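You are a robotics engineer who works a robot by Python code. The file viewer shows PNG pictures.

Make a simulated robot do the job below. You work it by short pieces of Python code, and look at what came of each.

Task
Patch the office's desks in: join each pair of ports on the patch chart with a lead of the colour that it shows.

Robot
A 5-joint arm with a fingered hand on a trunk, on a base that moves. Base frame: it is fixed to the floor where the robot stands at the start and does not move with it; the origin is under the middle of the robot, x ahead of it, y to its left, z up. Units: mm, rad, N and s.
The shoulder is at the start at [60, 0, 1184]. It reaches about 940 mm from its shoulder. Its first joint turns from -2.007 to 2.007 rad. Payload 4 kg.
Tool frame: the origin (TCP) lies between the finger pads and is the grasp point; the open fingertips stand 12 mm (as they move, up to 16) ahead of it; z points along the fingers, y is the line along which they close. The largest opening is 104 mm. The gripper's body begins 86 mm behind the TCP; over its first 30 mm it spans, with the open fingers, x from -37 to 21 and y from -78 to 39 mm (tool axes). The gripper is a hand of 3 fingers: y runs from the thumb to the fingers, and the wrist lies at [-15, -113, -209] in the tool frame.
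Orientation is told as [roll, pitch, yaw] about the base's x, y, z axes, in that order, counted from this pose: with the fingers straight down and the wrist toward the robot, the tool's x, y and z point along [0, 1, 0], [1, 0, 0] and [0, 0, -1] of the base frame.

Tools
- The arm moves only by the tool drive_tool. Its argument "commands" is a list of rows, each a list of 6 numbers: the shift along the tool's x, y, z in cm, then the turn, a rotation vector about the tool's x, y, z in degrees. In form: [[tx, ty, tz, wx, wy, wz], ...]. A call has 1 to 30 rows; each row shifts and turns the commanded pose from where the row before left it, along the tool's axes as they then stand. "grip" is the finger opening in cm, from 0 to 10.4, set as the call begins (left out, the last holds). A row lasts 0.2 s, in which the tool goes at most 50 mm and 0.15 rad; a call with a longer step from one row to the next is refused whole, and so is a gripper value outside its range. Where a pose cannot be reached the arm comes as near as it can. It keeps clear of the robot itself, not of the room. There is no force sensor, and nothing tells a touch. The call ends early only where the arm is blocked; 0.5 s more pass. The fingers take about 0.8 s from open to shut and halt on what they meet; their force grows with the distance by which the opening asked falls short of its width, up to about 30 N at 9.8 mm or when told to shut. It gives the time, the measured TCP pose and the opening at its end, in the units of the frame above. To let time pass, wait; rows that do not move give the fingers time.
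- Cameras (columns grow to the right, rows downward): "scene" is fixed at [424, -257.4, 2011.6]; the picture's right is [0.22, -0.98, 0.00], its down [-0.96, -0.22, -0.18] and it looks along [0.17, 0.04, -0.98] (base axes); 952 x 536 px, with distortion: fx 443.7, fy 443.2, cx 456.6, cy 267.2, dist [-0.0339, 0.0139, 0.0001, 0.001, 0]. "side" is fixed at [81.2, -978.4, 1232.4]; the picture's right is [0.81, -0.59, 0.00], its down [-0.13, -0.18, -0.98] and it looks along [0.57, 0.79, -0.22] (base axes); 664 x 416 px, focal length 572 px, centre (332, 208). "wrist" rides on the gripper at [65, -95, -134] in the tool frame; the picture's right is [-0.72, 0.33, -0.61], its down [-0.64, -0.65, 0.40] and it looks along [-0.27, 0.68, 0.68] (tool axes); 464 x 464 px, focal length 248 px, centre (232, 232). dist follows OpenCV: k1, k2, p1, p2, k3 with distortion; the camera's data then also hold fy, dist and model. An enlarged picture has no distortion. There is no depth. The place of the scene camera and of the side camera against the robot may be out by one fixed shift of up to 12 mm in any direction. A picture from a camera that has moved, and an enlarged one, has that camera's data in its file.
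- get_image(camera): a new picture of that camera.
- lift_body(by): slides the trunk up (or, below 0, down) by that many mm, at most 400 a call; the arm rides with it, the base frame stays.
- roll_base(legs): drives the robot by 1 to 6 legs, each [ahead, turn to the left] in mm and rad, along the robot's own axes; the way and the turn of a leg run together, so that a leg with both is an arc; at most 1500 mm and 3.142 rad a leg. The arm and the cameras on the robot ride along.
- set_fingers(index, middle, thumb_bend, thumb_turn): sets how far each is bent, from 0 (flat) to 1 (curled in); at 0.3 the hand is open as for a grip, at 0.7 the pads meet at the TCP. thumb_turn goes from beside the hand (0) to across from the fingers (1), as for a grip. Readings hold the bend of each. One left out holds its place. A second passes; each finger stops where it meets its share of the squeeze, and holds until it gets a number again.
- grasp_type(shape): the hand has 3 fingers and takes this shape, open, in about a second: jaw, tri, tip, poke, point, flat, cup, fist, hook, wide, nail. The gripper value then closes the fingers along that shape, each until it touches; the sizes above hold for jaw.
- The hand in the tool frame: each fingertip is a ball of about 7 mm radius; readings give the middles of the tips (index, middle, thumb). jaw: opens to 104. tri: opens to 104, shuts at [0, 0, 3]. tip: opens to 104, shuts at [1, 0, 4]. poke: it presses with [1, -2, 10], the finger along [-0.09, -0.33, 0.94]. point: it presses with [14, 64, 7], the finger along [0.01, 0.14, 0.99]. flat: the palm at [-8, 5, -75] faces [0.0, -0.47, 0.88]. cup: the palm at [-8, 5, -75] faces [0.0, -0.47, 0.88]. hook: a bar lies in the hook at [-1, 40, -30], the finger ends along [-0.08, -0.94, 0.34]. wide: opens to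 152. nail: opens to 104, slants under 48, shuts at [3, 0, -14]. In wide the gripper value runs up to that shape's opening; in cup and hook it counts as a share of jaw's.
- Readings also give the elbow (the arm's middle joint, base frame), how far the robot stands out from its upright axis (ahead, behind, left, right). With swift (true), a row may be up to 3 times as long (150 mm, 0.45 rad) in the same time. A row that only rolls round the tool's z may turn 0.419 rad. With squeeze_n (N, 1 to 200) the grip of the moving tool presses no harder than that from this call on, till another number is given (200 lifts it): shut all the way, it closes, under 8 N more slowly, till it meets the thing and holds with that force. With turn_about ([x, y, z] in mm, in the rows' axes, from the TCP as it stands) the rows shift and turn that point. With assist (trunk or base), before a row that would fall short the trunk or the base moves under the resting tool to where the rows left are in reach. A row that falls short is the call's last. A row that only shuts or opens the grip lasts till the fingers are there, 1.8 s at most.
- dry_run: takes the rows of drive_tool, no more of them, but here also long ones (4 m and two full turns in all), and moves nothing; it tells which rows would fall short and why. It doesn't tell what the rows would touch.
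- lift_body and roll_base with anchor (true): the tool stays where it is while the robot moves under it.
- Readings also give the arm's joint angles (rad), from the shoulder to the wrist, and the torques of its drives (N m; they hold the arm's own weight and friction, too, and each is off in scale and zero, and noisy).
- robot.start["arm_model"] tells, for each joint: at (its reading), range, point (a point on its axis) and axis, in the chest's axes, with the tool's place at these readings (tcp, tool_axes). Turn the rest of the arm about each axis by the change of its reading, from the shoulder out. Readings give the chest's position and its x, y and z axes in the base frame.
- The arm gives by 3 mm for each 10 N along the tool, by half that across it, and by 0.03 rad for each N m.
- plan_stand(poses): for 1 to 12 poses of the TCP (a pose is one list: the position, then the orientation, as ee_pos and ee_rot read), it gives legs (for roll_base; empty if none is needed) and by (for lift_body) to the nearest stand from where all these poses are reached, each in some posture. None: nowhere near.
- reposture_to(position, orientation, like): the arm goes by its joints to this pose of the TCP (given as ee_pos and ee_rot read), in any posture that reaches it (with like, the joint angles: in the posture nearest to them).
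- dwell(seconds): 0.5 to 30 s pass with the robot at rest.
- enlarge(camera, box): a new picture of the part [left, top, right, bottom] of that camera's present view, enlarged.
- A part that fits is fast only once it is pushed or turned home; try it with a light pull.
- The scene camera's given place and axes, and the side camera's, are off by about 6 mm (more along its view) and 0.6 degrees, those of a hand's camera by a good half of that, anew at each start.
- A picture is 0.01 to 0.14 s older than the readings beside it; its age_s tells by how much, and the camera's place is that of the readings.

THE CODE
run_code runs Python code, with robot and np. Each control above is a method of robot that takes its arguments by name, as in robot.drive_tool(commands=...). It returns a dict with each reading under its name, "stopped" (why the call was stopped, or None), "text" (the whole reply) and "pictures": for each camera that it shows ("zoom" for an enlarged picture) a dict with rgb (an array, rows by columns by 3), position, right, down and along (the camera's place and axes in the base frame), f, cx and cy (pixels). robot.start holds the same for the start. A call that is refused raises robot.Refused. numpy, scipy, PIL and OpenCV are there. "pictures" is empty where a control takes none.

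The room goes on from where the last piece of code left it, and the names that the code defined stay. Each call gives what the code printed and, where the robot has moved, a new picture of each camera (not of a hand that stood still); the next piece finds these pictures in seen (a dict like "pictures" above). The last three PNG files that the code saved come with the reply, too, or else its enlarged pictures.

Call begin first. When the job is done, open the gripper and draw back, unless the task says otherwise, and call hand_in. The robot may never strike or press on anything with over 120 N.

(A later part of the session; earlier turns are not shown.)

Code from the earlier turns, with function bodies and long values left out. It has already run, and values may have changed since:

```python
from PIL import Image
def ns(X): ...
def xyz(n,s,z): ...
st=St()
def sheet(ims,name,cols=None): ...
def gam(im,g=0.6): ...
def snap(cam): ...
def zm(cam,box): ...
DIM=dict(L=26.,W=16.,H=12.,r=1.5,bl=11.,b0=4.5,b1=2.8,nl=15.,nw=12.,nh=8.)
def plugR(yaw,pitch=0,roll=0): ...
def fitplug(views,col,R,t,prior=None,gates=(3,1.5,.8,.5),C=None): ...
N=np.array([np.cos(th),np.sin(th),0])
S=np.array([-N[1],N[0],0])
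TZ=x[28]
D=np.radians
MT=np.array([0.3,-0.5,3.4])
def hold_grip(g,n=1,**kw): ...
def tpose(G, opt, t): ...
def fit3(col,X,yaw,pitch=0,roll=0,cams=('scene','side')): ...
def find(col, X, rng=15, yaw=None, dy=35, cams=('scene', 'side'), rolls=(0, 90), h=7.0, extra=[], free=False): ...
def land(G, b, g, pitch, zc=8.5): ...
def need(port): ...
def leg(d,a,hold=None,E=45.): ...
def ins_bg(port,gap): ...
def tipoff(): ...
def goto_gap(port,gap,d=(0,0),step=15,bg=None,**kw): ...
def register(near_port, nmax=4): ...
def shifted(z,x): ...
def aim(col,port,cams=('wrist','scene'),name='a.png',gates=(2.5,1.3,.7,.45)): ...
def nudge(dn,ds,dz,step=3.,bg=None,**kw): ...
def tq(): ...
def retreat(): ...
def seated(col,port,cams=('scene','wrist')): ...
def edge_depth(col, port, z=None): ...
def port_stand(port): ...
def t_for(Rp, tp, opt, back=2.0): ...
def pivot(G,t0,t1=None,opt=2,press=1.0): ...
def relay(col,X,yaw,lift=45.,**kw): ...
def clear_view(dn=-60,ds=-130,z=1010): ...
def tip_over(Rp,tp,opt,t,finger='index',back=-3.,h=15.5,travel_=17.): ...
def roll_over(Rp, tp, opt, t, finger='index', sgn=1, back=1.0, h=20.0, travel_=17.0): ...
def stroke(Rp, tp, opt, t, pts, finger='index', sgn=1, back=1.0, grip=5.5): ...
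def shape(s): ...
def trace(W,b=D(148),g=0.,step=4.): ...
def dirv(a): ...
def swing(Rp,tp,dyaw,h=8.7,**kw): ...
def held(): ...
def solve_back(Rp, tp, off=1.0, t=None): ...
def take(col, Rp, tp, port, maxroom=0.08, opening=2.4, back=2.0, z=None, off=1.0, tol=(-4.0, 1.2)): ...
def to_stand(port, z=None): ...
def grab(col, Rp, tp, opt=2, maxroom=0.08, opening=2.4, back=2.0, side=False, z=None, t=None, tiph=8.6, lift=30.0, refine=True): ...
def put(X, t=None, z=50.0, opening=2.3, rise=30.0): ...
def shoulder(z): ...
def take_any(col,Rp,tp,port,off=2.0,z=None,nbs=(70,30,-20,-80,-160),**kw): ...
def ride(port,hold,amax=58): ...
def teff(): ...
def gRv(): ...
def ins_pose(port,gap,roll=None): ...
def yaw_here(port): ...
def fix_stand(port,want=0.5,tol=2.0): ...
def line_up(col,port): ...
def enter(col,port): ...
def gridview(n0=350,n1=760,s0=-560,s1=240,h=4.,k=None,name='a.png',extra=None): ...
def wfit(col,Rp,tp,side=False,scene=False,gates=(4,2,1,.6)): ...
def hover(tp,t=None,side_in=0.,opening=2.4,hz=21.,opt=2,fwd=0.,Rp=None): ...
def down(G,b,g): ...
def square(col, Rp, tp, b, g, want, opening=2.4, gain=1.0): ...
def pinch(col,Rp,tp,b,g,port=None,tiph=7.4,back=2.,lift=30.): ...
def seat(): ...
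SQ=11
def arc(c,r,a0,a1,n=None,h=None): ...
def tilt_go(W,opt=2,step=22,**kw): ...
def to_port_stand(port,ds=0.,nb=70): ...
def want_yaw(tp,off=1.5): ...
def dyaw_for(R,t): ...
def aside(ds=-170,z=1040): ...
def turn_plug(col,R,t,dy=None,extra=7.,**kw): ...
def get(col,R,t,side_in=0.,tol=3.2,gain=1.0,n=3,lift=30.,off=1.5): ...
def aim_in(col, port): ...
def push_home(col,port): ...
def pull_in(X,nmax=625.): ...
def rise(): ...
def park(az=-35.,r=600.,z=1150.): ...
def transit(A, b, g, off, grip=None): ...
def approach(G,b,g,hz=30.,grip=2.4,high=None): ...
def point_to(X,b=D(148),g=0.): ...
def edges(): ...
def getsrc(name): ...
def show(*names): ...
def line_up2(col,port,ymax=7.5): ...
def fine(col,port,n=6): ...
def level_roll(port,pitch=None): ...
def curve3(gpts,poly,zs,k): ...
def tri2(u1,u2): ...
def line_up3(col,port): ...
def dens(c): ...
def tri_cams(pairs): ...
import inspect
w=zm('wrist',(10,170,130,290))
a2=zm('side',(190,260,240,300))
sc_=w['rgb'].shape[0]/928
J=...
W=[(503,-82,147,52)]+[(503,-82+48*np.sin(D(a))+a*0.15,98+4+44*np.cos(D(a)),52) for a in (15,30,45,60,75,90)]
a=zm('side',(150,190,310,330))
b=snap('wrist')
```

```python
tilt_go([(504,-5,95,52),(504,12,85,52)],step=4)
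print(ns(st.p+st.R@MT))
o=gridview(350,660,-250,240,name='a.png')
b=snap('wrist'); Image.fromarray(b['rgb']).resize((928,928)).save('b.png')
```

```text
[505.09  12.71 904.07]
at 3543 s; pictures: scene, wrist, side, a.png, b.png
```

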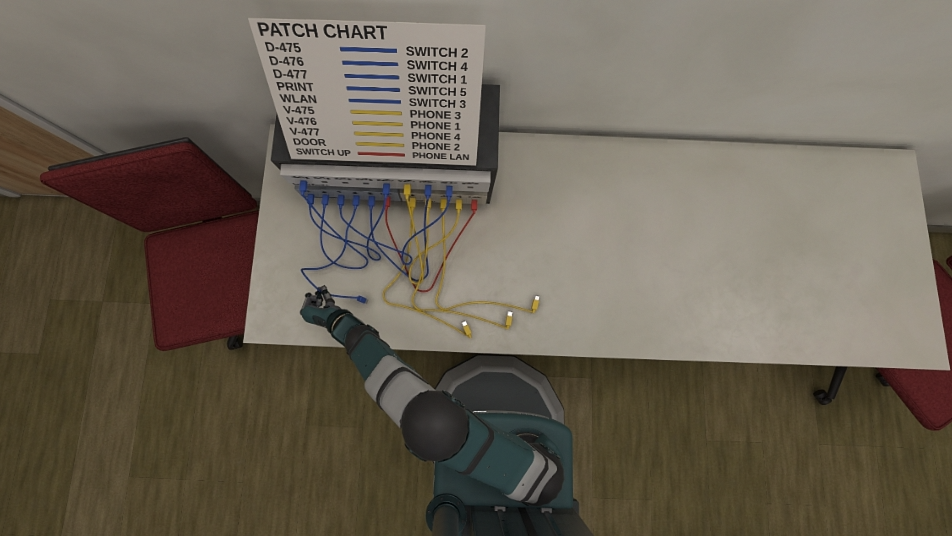

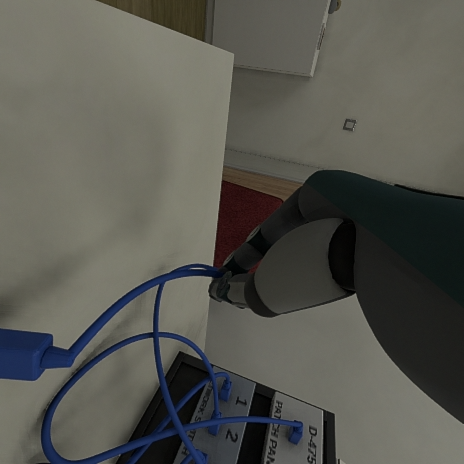

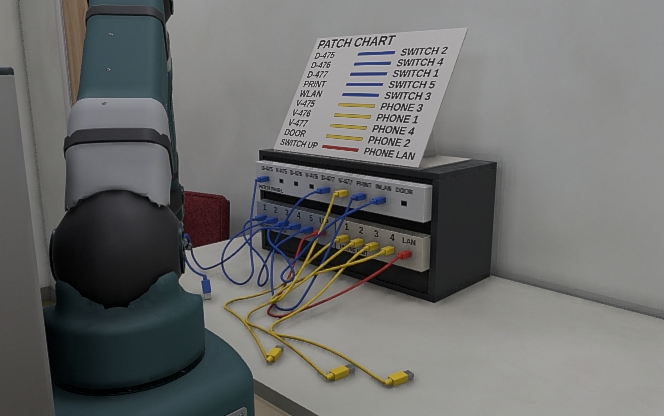

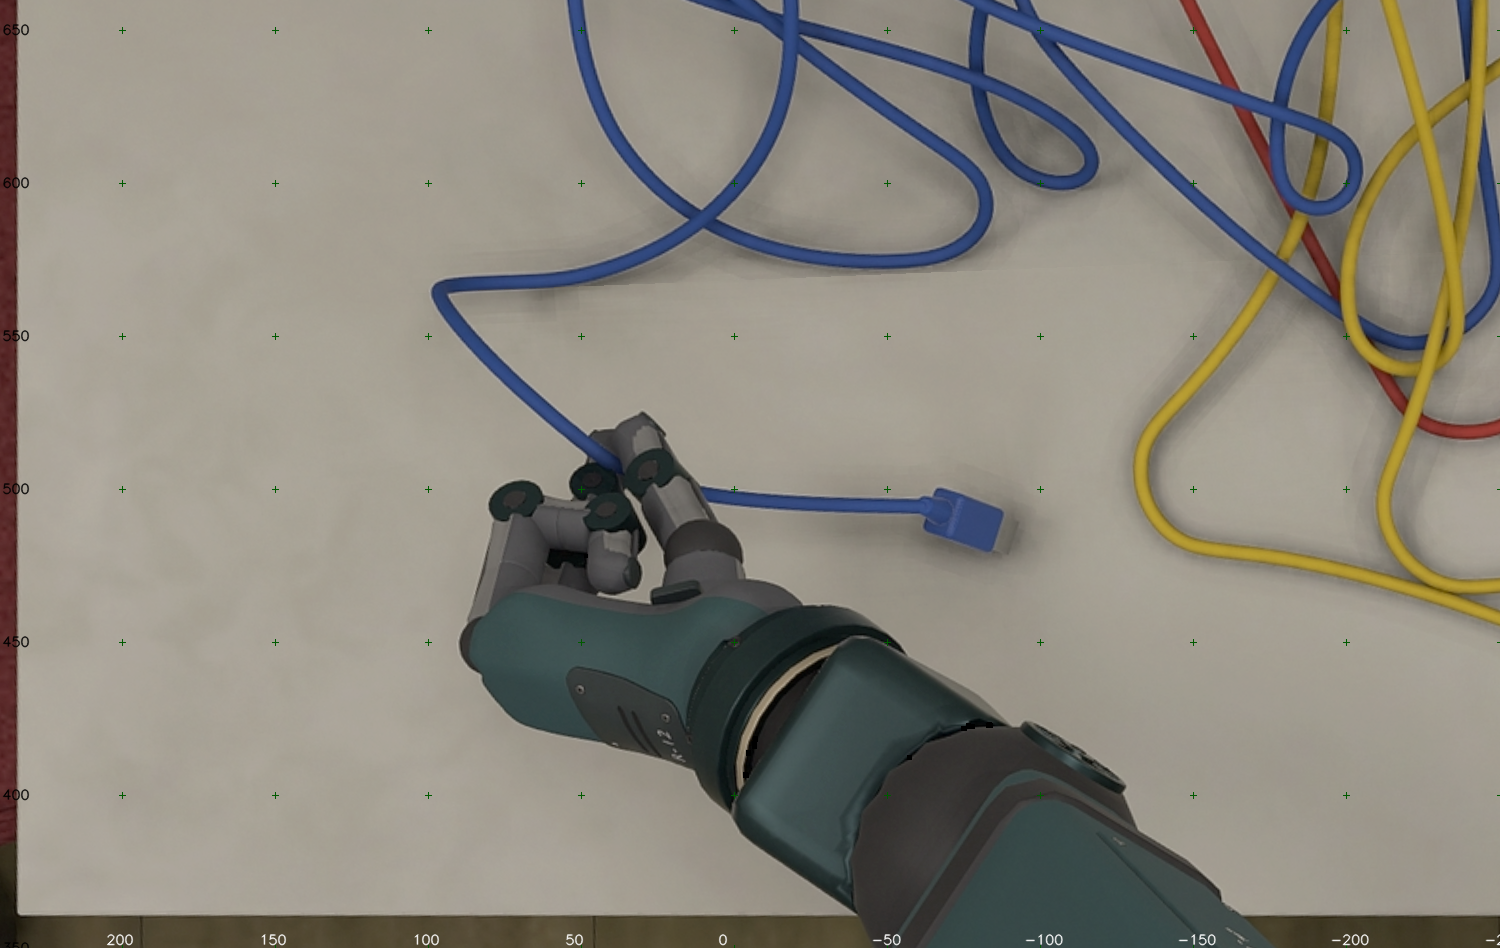

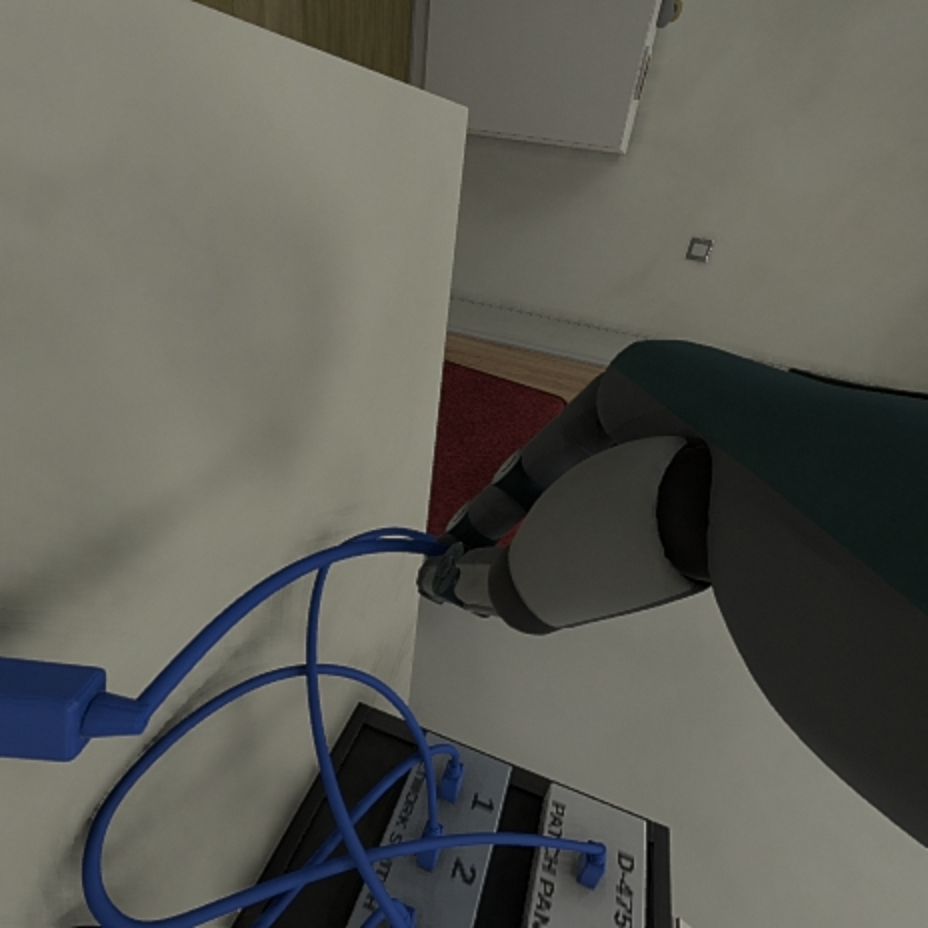

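```python
tilt_go([(506,28,62,52),(508,38,40,52)],step=4)
print(ns(st.p+st.R@MT))
o=gridview(350,660,-250,240,name='a.png')
b=snap('wrist'); Image.fromarray(b['rgb']).resize((928,928)).save('b.png')
```

```text
[505.45  36.86 859.76]
at 3547 s; pictures: scene, wrist, side, a.png, b.png
```

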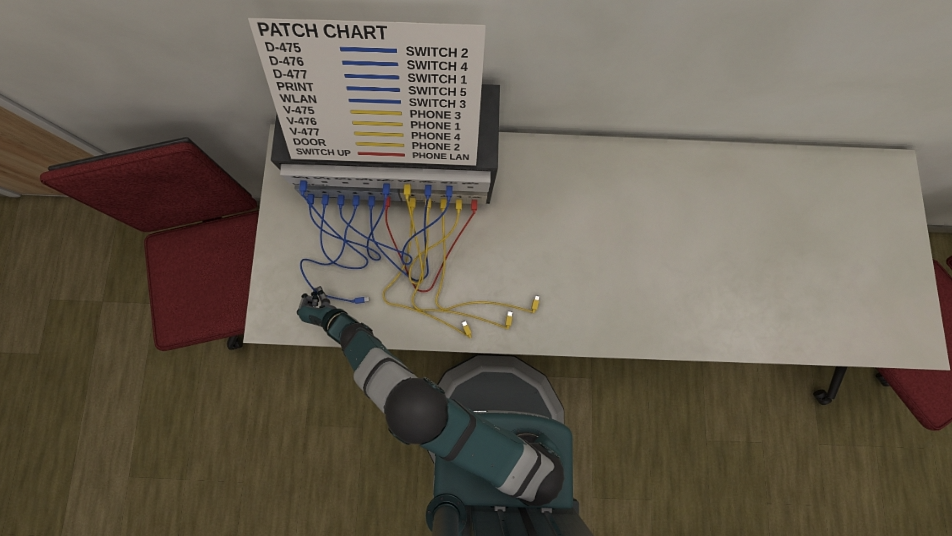

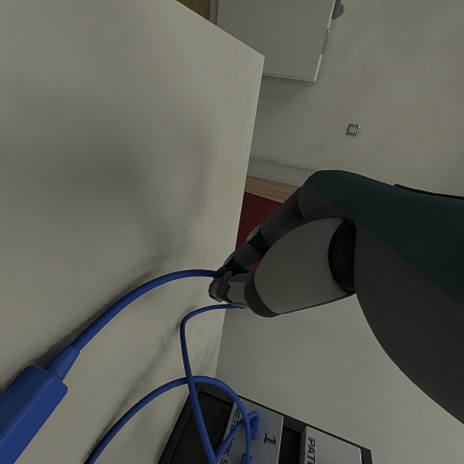

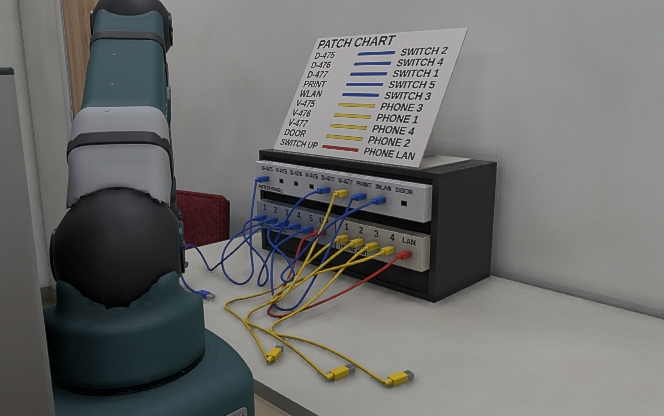

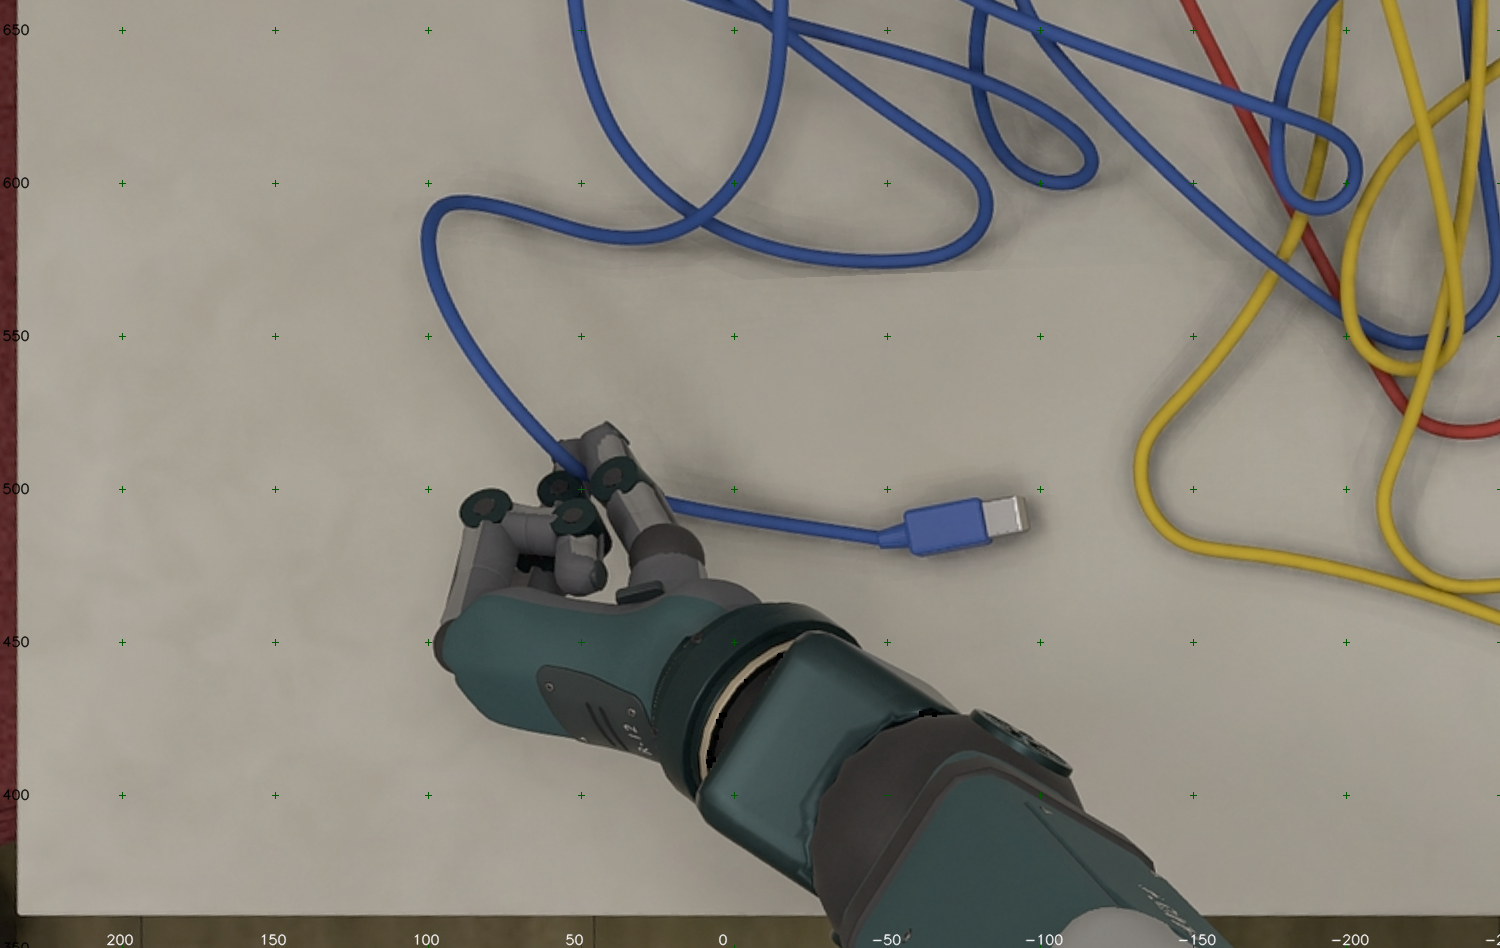

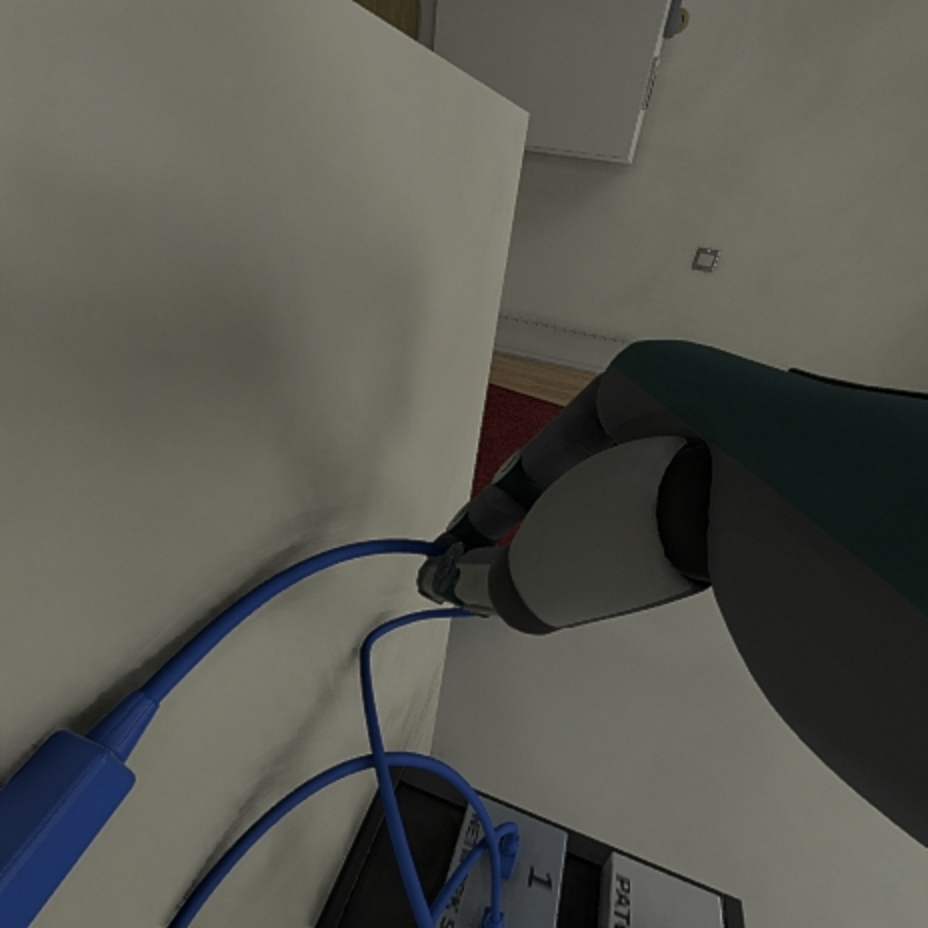

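```python
tilt_go([(508,44,26,52)],step=4)
for g_ in (0.4,0.8,1.2,1.8,2.6):
    hold_grip(g_,1,squeeze_n=SQ)
print(ns(st.p+st.R@MT), st.r['opening'] if 'opening' in st.r else st.r.keys())
o=gridview(350,660,-250,240,name='a.png')
b=snap('wrist'); Image.fromarray(b['rgb']).resize((928,928)).save('b.png')
```

```text
[509.93  45.02 845.17] 25.4
at 3551 s; pictures: scene, wrist, side, a.png, b.png
```

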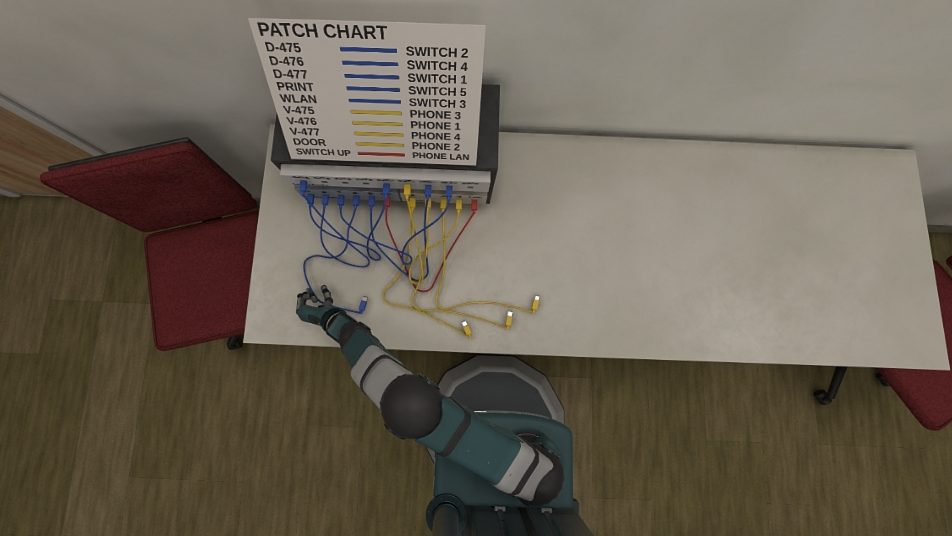

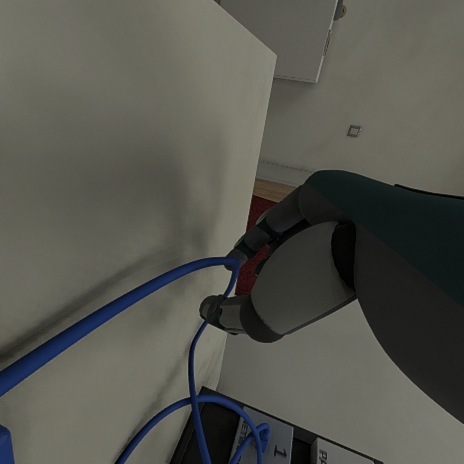

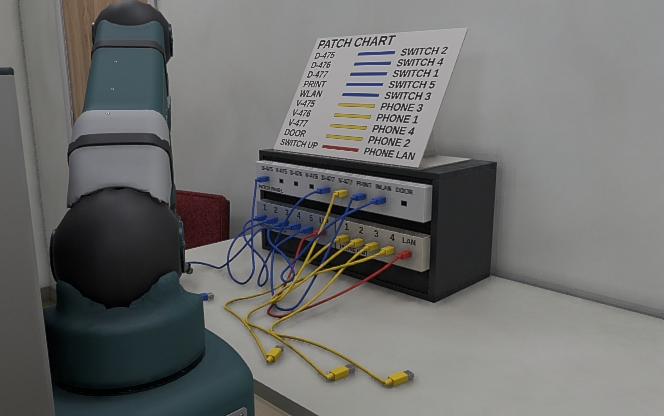

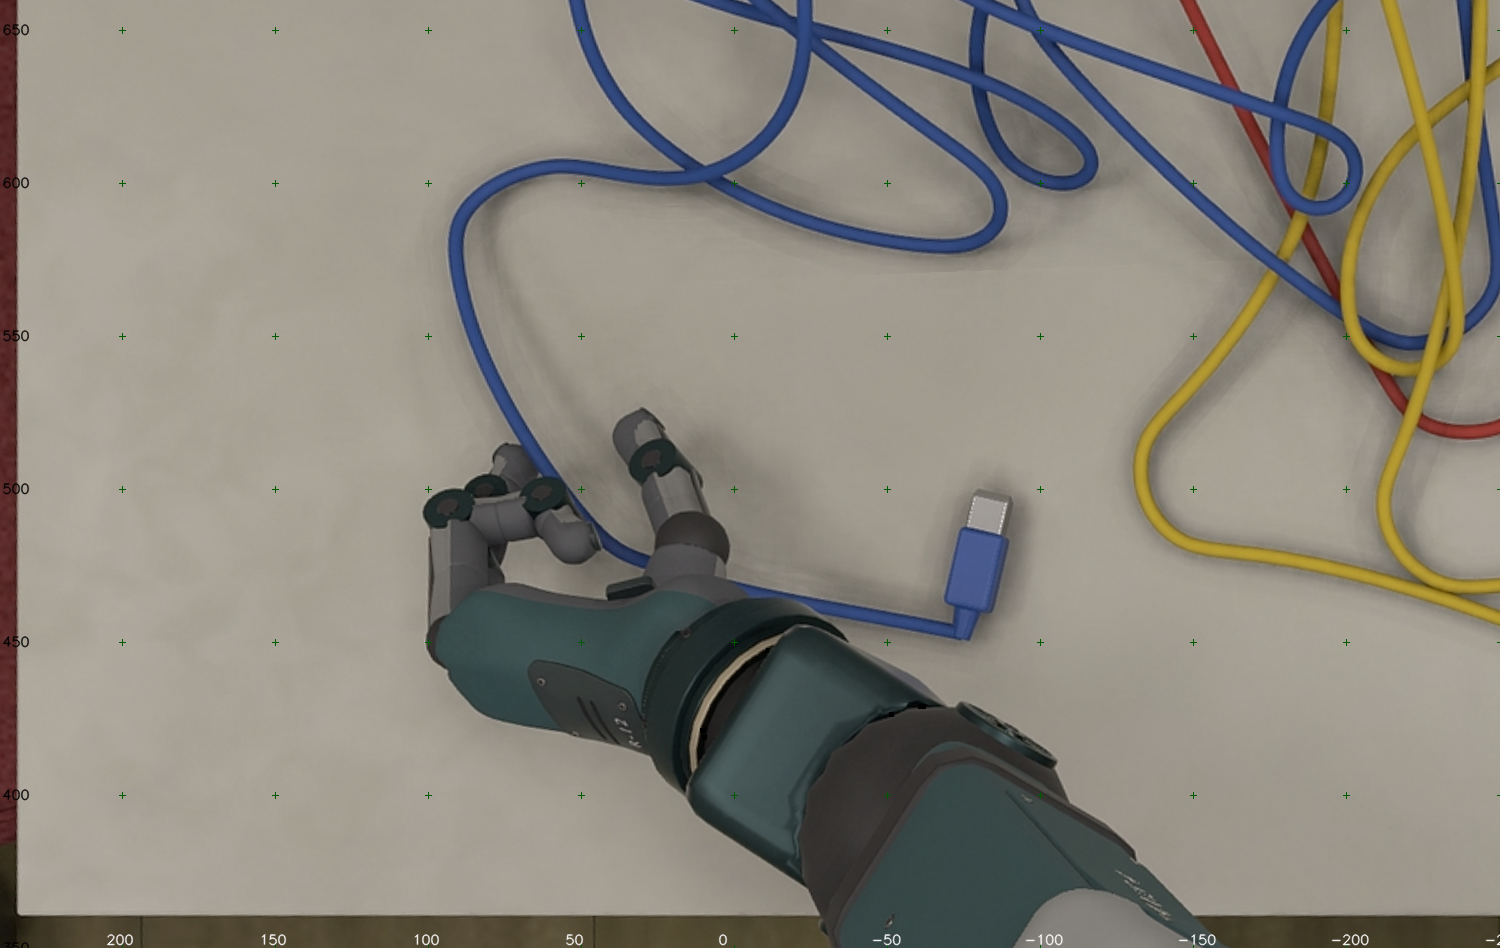

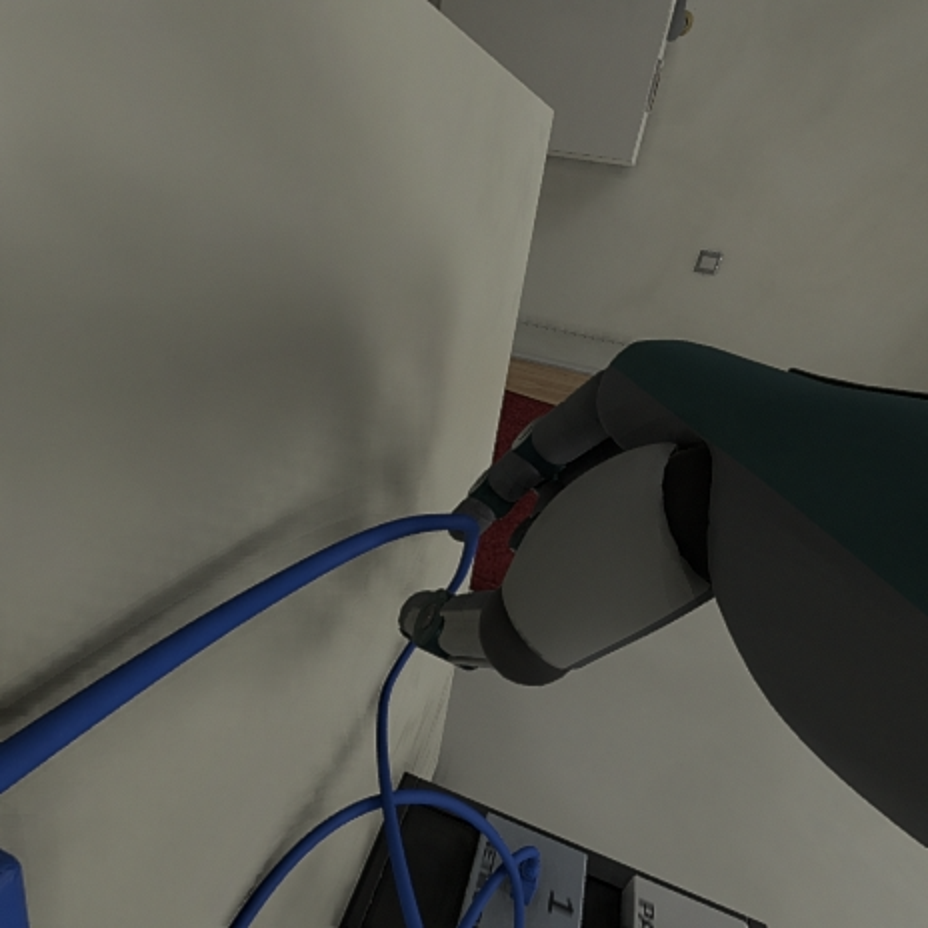

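```python
tilt_go([(510,58,22,52),(510,68,20,52)],step=3)
print(ns(st.p+st.R@MT))
o=gridview(350,660,-250,240,name='a.png')
b=snap('wrist'); Image.fromarray(b['rgb']).resize((928,928)).save('b.png')
```

```text
[510.83  67.55 840.87]
at 3554 s; pictures: scene, wrist, side, a.png, b.png
```

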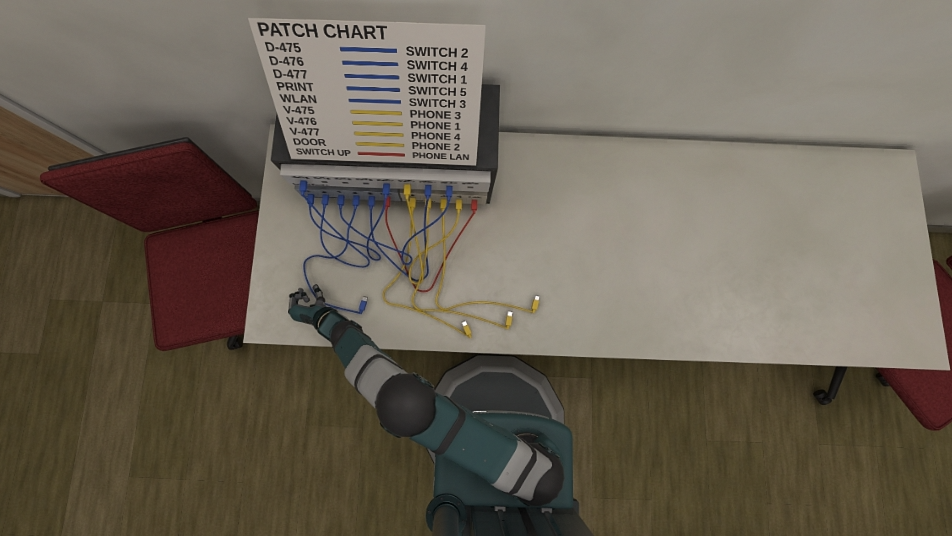

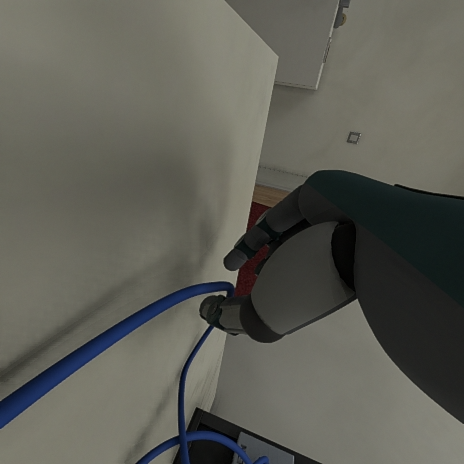

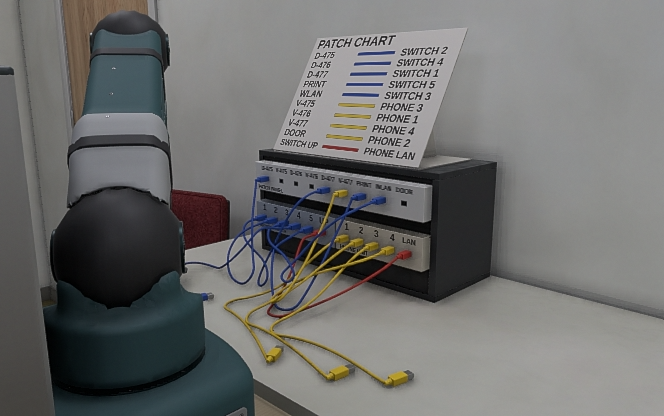

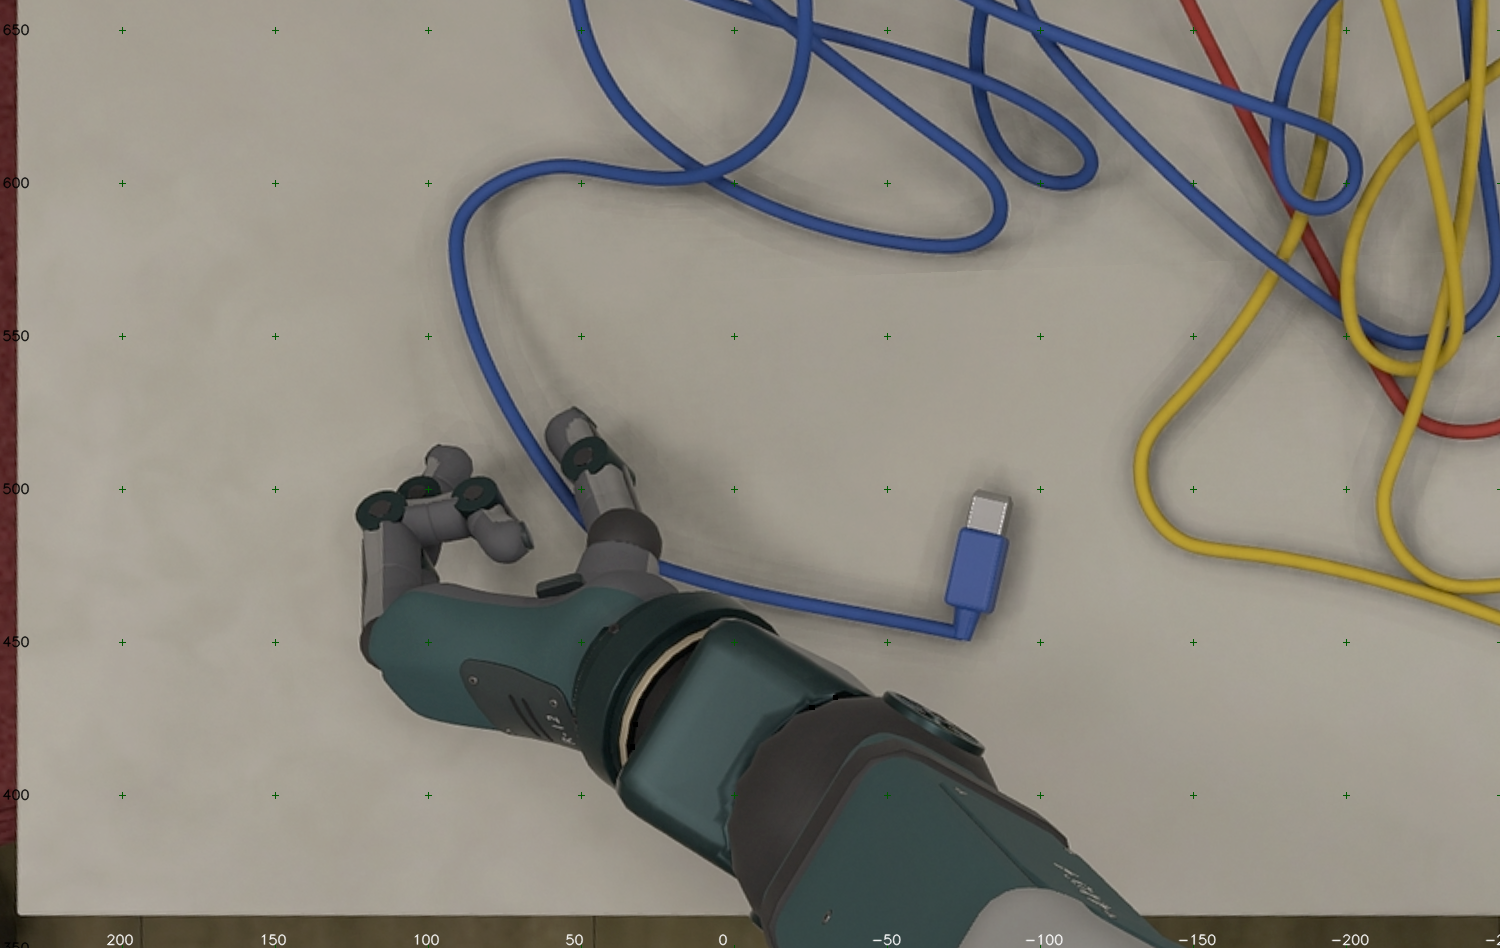

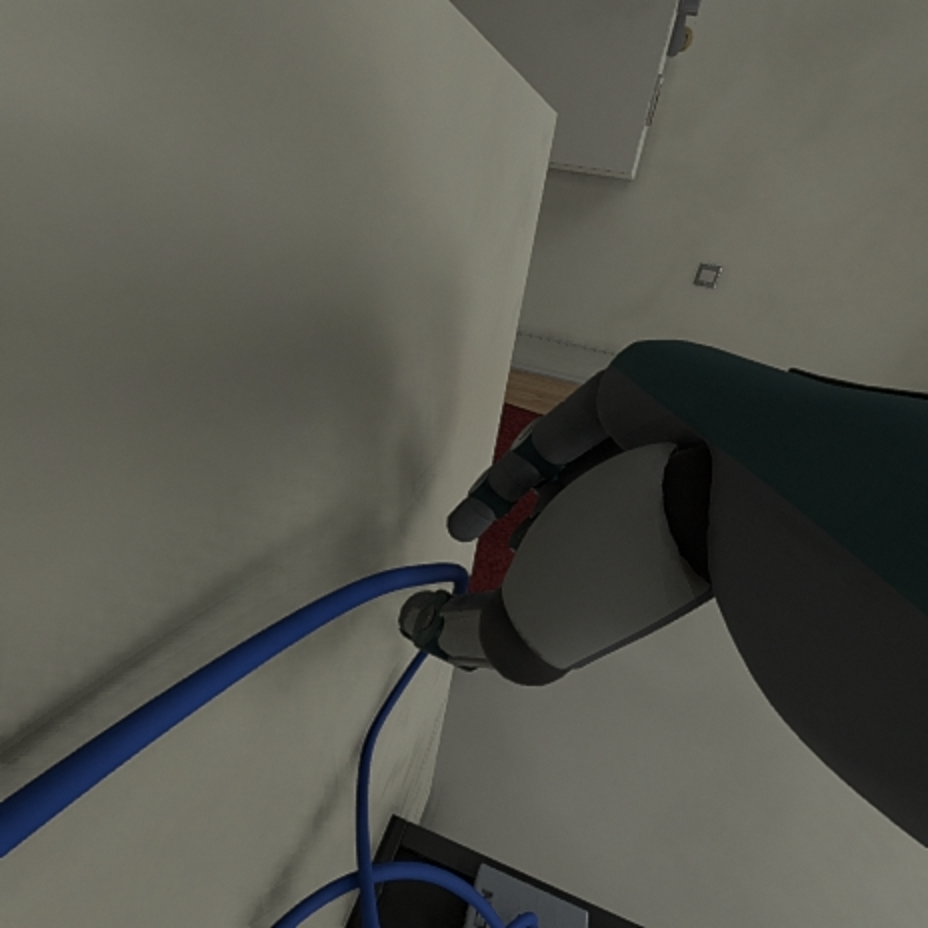

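```python
tilt_go([(510,63,21,52),(510,63,60,52)],step=4)
tilt_go([(505,60,130,52)],step=12)
st.holding=False
for nm in ['to_port_stand','line_up3','enter','push_home','edges']:
    show(nm)
o=gridview(350,760,-450,240,name='a.png')
```

```text
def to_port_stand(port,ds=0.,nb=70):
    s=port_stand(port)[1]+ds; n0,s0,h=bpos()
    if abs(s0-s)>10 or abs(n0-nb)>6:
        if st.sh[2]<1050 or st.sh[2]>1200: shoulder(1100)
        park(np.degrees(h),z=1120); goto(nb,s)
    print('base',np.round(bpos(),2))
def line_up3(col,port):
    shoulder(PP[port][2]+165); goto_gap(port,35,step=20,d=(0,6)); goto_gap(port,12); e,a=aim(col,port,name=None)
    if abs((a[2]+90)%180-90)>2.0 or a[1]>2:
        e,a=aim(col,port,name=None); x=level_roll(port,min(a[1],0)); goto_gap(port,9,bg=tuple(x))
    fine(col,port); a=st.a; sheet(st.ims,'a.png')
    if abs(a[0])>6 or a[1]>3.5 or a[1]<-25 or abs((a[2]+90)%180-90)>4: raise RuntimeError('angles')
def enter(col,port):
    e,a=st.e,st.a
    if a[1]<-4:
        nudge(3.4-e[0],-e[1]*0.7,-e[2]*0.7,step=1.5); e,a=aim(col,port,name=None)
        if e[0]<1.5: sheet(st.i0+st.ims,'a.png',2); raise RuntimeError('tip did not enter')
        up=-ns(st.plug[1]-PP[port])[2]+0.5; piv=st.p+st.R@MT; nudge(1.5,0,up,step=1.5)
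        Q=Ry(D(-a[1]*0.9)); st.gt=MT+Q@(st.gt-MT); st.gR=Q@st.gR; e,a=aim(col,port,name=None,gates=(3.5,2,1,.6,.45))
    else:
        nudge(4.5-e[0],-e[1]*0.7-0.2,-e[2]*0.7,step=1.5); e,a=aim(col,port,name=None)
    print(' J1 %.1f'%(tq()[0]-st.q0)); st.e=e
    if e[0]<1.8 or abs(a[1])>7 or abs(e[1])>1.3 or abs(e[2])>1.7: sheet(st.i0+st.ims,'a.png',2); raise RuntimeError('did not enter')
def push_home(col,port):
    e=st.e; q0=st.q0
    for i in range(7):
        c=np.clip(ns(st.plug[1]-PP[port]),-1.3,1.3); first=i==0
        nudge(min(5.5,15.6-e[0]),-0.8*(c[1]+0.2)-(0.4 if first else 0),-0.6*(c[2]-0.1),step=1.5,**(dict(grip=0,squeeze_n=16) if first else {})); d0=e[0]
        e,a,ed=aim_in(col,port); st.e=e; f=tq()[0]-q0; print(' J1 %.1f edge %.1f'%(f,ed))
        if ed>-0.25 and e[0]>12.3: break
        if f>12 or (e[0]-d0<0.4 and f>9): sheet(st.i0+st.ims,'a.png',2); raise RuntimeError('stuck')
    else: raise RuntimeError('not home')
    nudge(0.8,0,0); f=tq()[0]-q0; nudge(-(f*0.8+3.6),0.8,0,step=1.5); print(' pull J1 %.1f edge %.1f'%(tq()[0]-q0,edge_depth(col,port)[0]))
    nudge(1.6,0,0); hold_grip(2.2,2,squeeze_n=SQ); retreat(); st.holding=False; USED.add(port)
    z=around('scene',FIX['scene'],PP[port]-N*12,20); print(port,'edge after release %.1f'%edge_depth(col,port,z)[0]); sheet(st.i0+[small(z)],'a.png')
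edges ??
at 3558 s; pictures: scene, wrist, side, a.png
```

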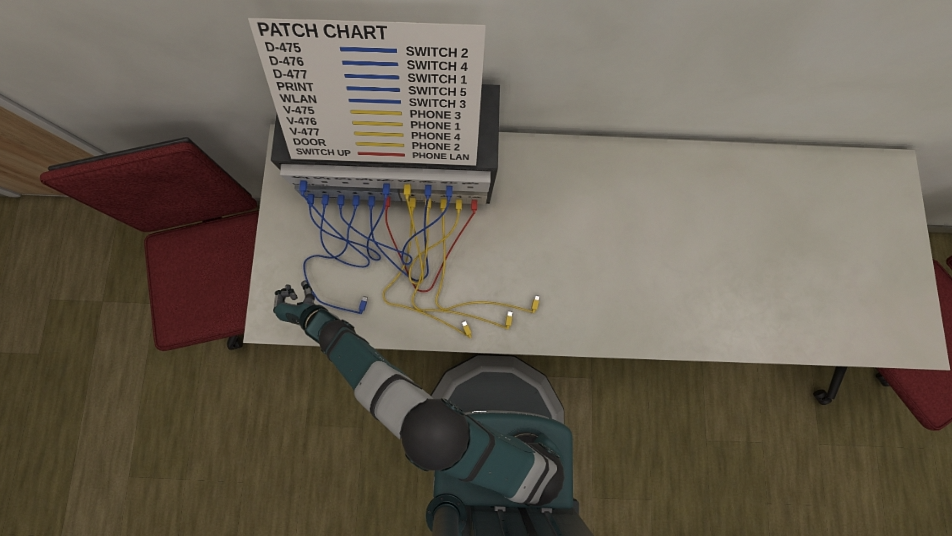

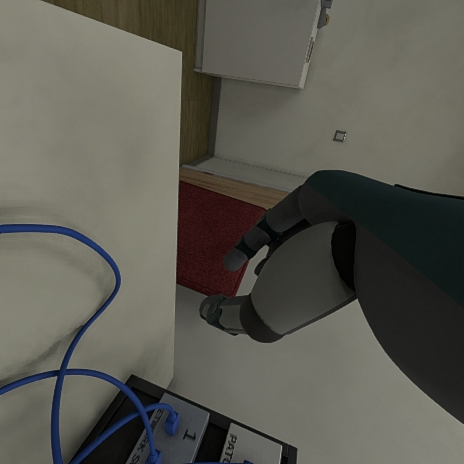

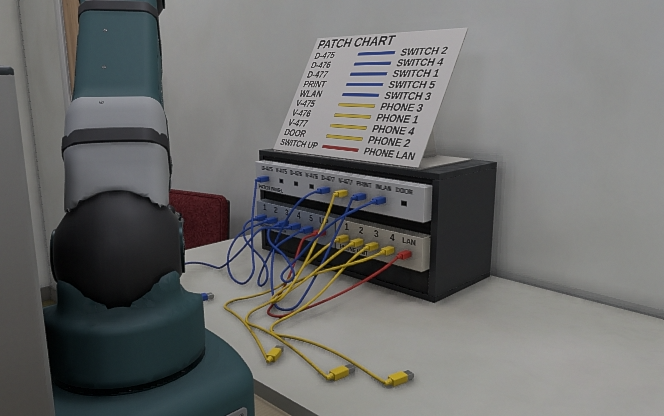

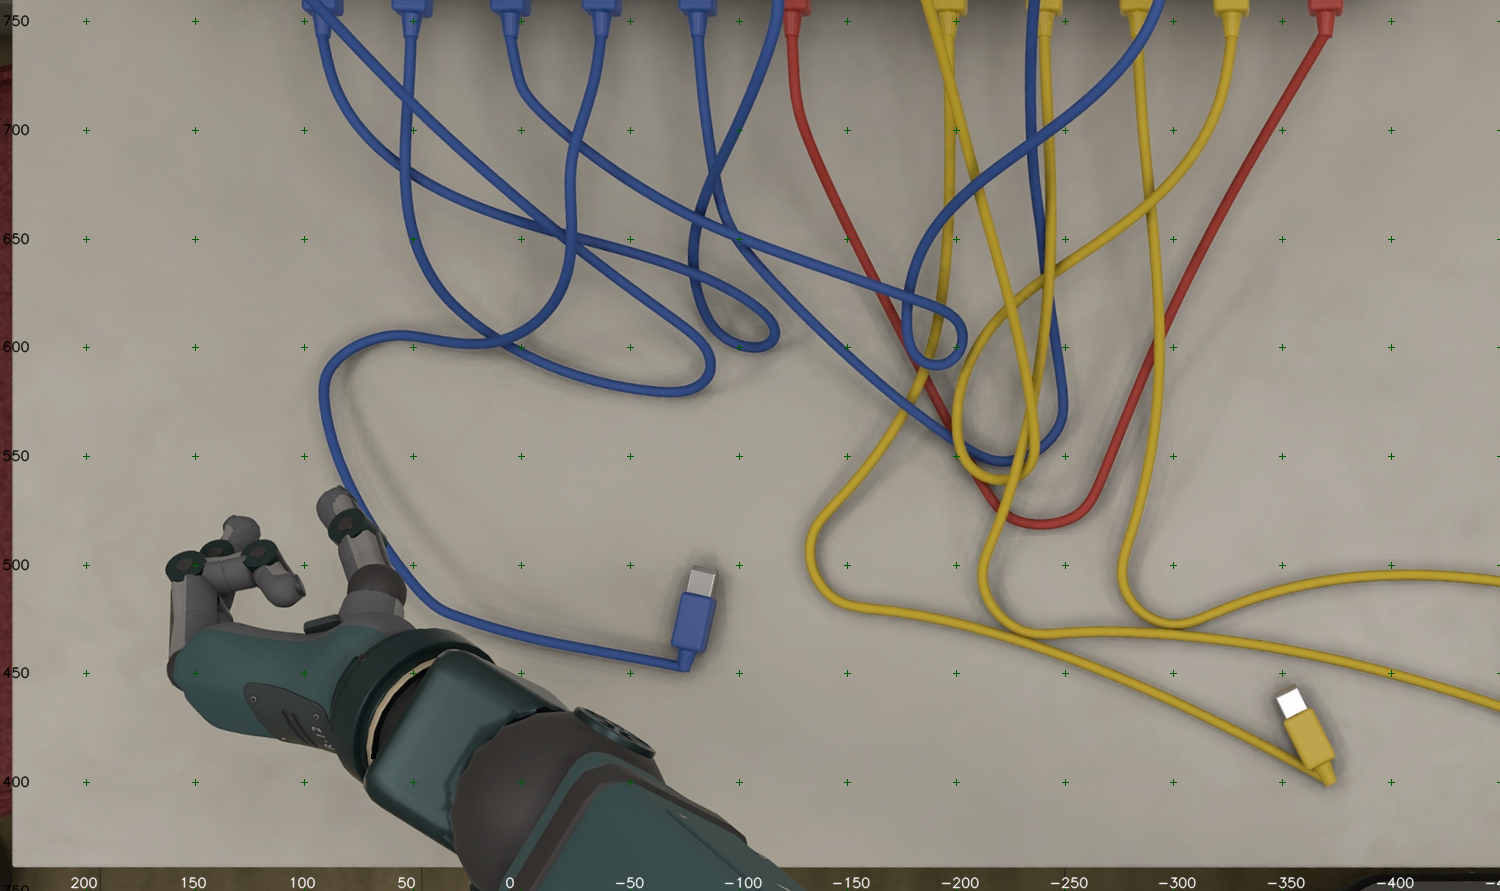

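```python
to_port_stand('D476',ds=25)
print(st.sh, ns(st.sh))
R,t=find('b',xyz(473,-80,TZ+7),rng=15,yaw=-10,dy=25,cams=('scene','side'),rolls=(0,90),free=True)
print('want',want_yaw(t))
sheet(st.fims,'a.png')
edges()
```

```text
base [  67.59 -589.34    0.  ]
[ 227.49 -558.37 1084.2 ] [ 127.59 -589.27 1084.2 ]
found b [473.27 -79.58 826.74] ypr [-12.46   0.29   1.85] det 0.92 n [155, 0] score 142
want 16.201578962206092
{'D475': -0.0, 'D477': -0.1, 'V477': 0.1, 'PRINT': -0.0, 'WLAN': -0.0, 'S1': 0.1, 'S2': -0.4, 'S3': -0.1, 'S4': -0.0, 'S5': -0.0, 'UP': -0.4, 'P1': 0.1, 'P2': -12.1, 'P3': 0.1, 'P4': -0.0, 'LAN': 0.1}
at 3577 s; pictures: scene, wrist, side, a.png
```

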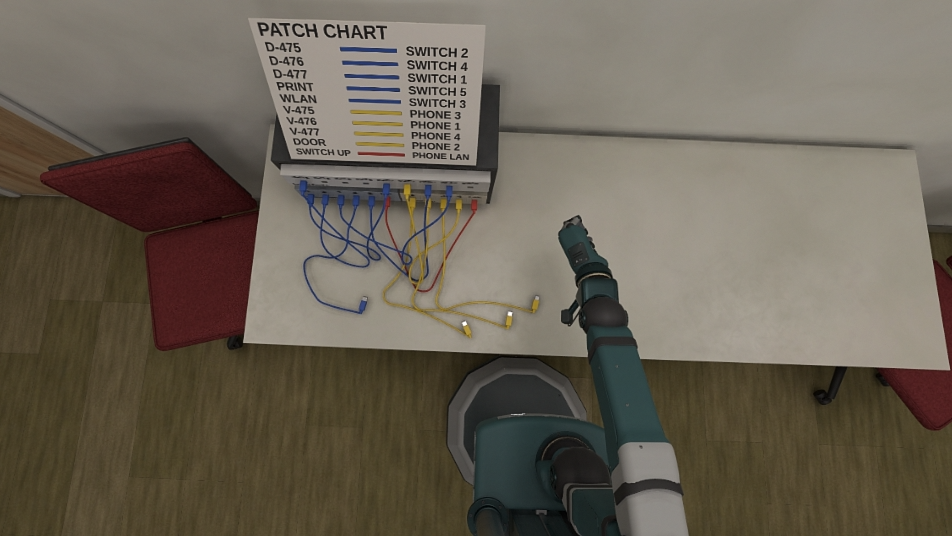

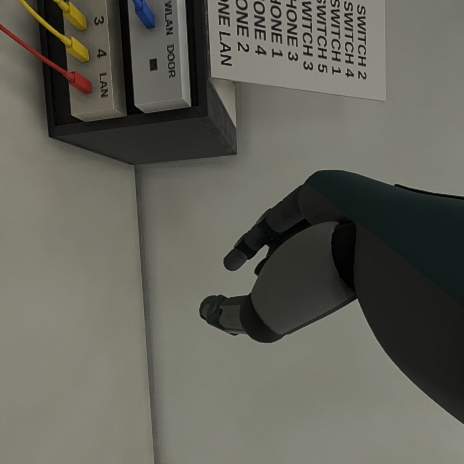

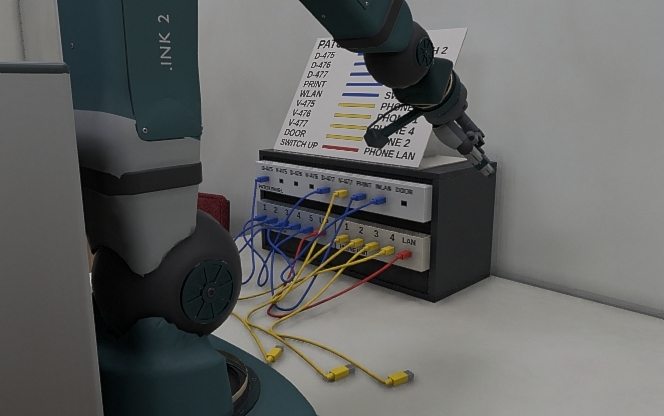

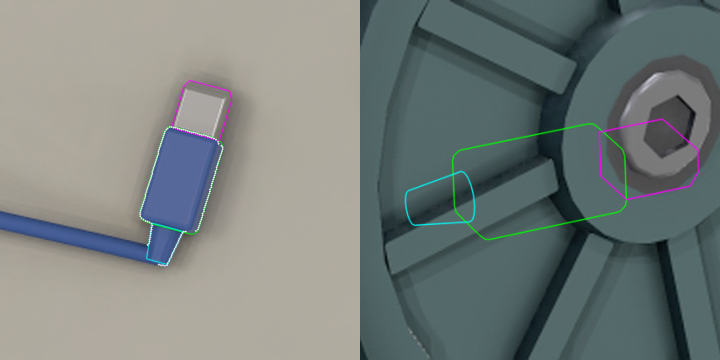

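```python
R,t=turn_plug('b',R,t,extra=2.)
print('want',want_yaw(t))
o=gridview(350,660,-250,240,name='a.png')
```

```text
swing by 29
down err [-1.05 -1.62 -1.22]
found b [468.28 -71.42 825.91] ypr [24.38  0.31  7.85] det 0.90 n [158] score 127
want 16.908770928856512
at 3596 s; pictures: scene, wrist, side, a.png
```

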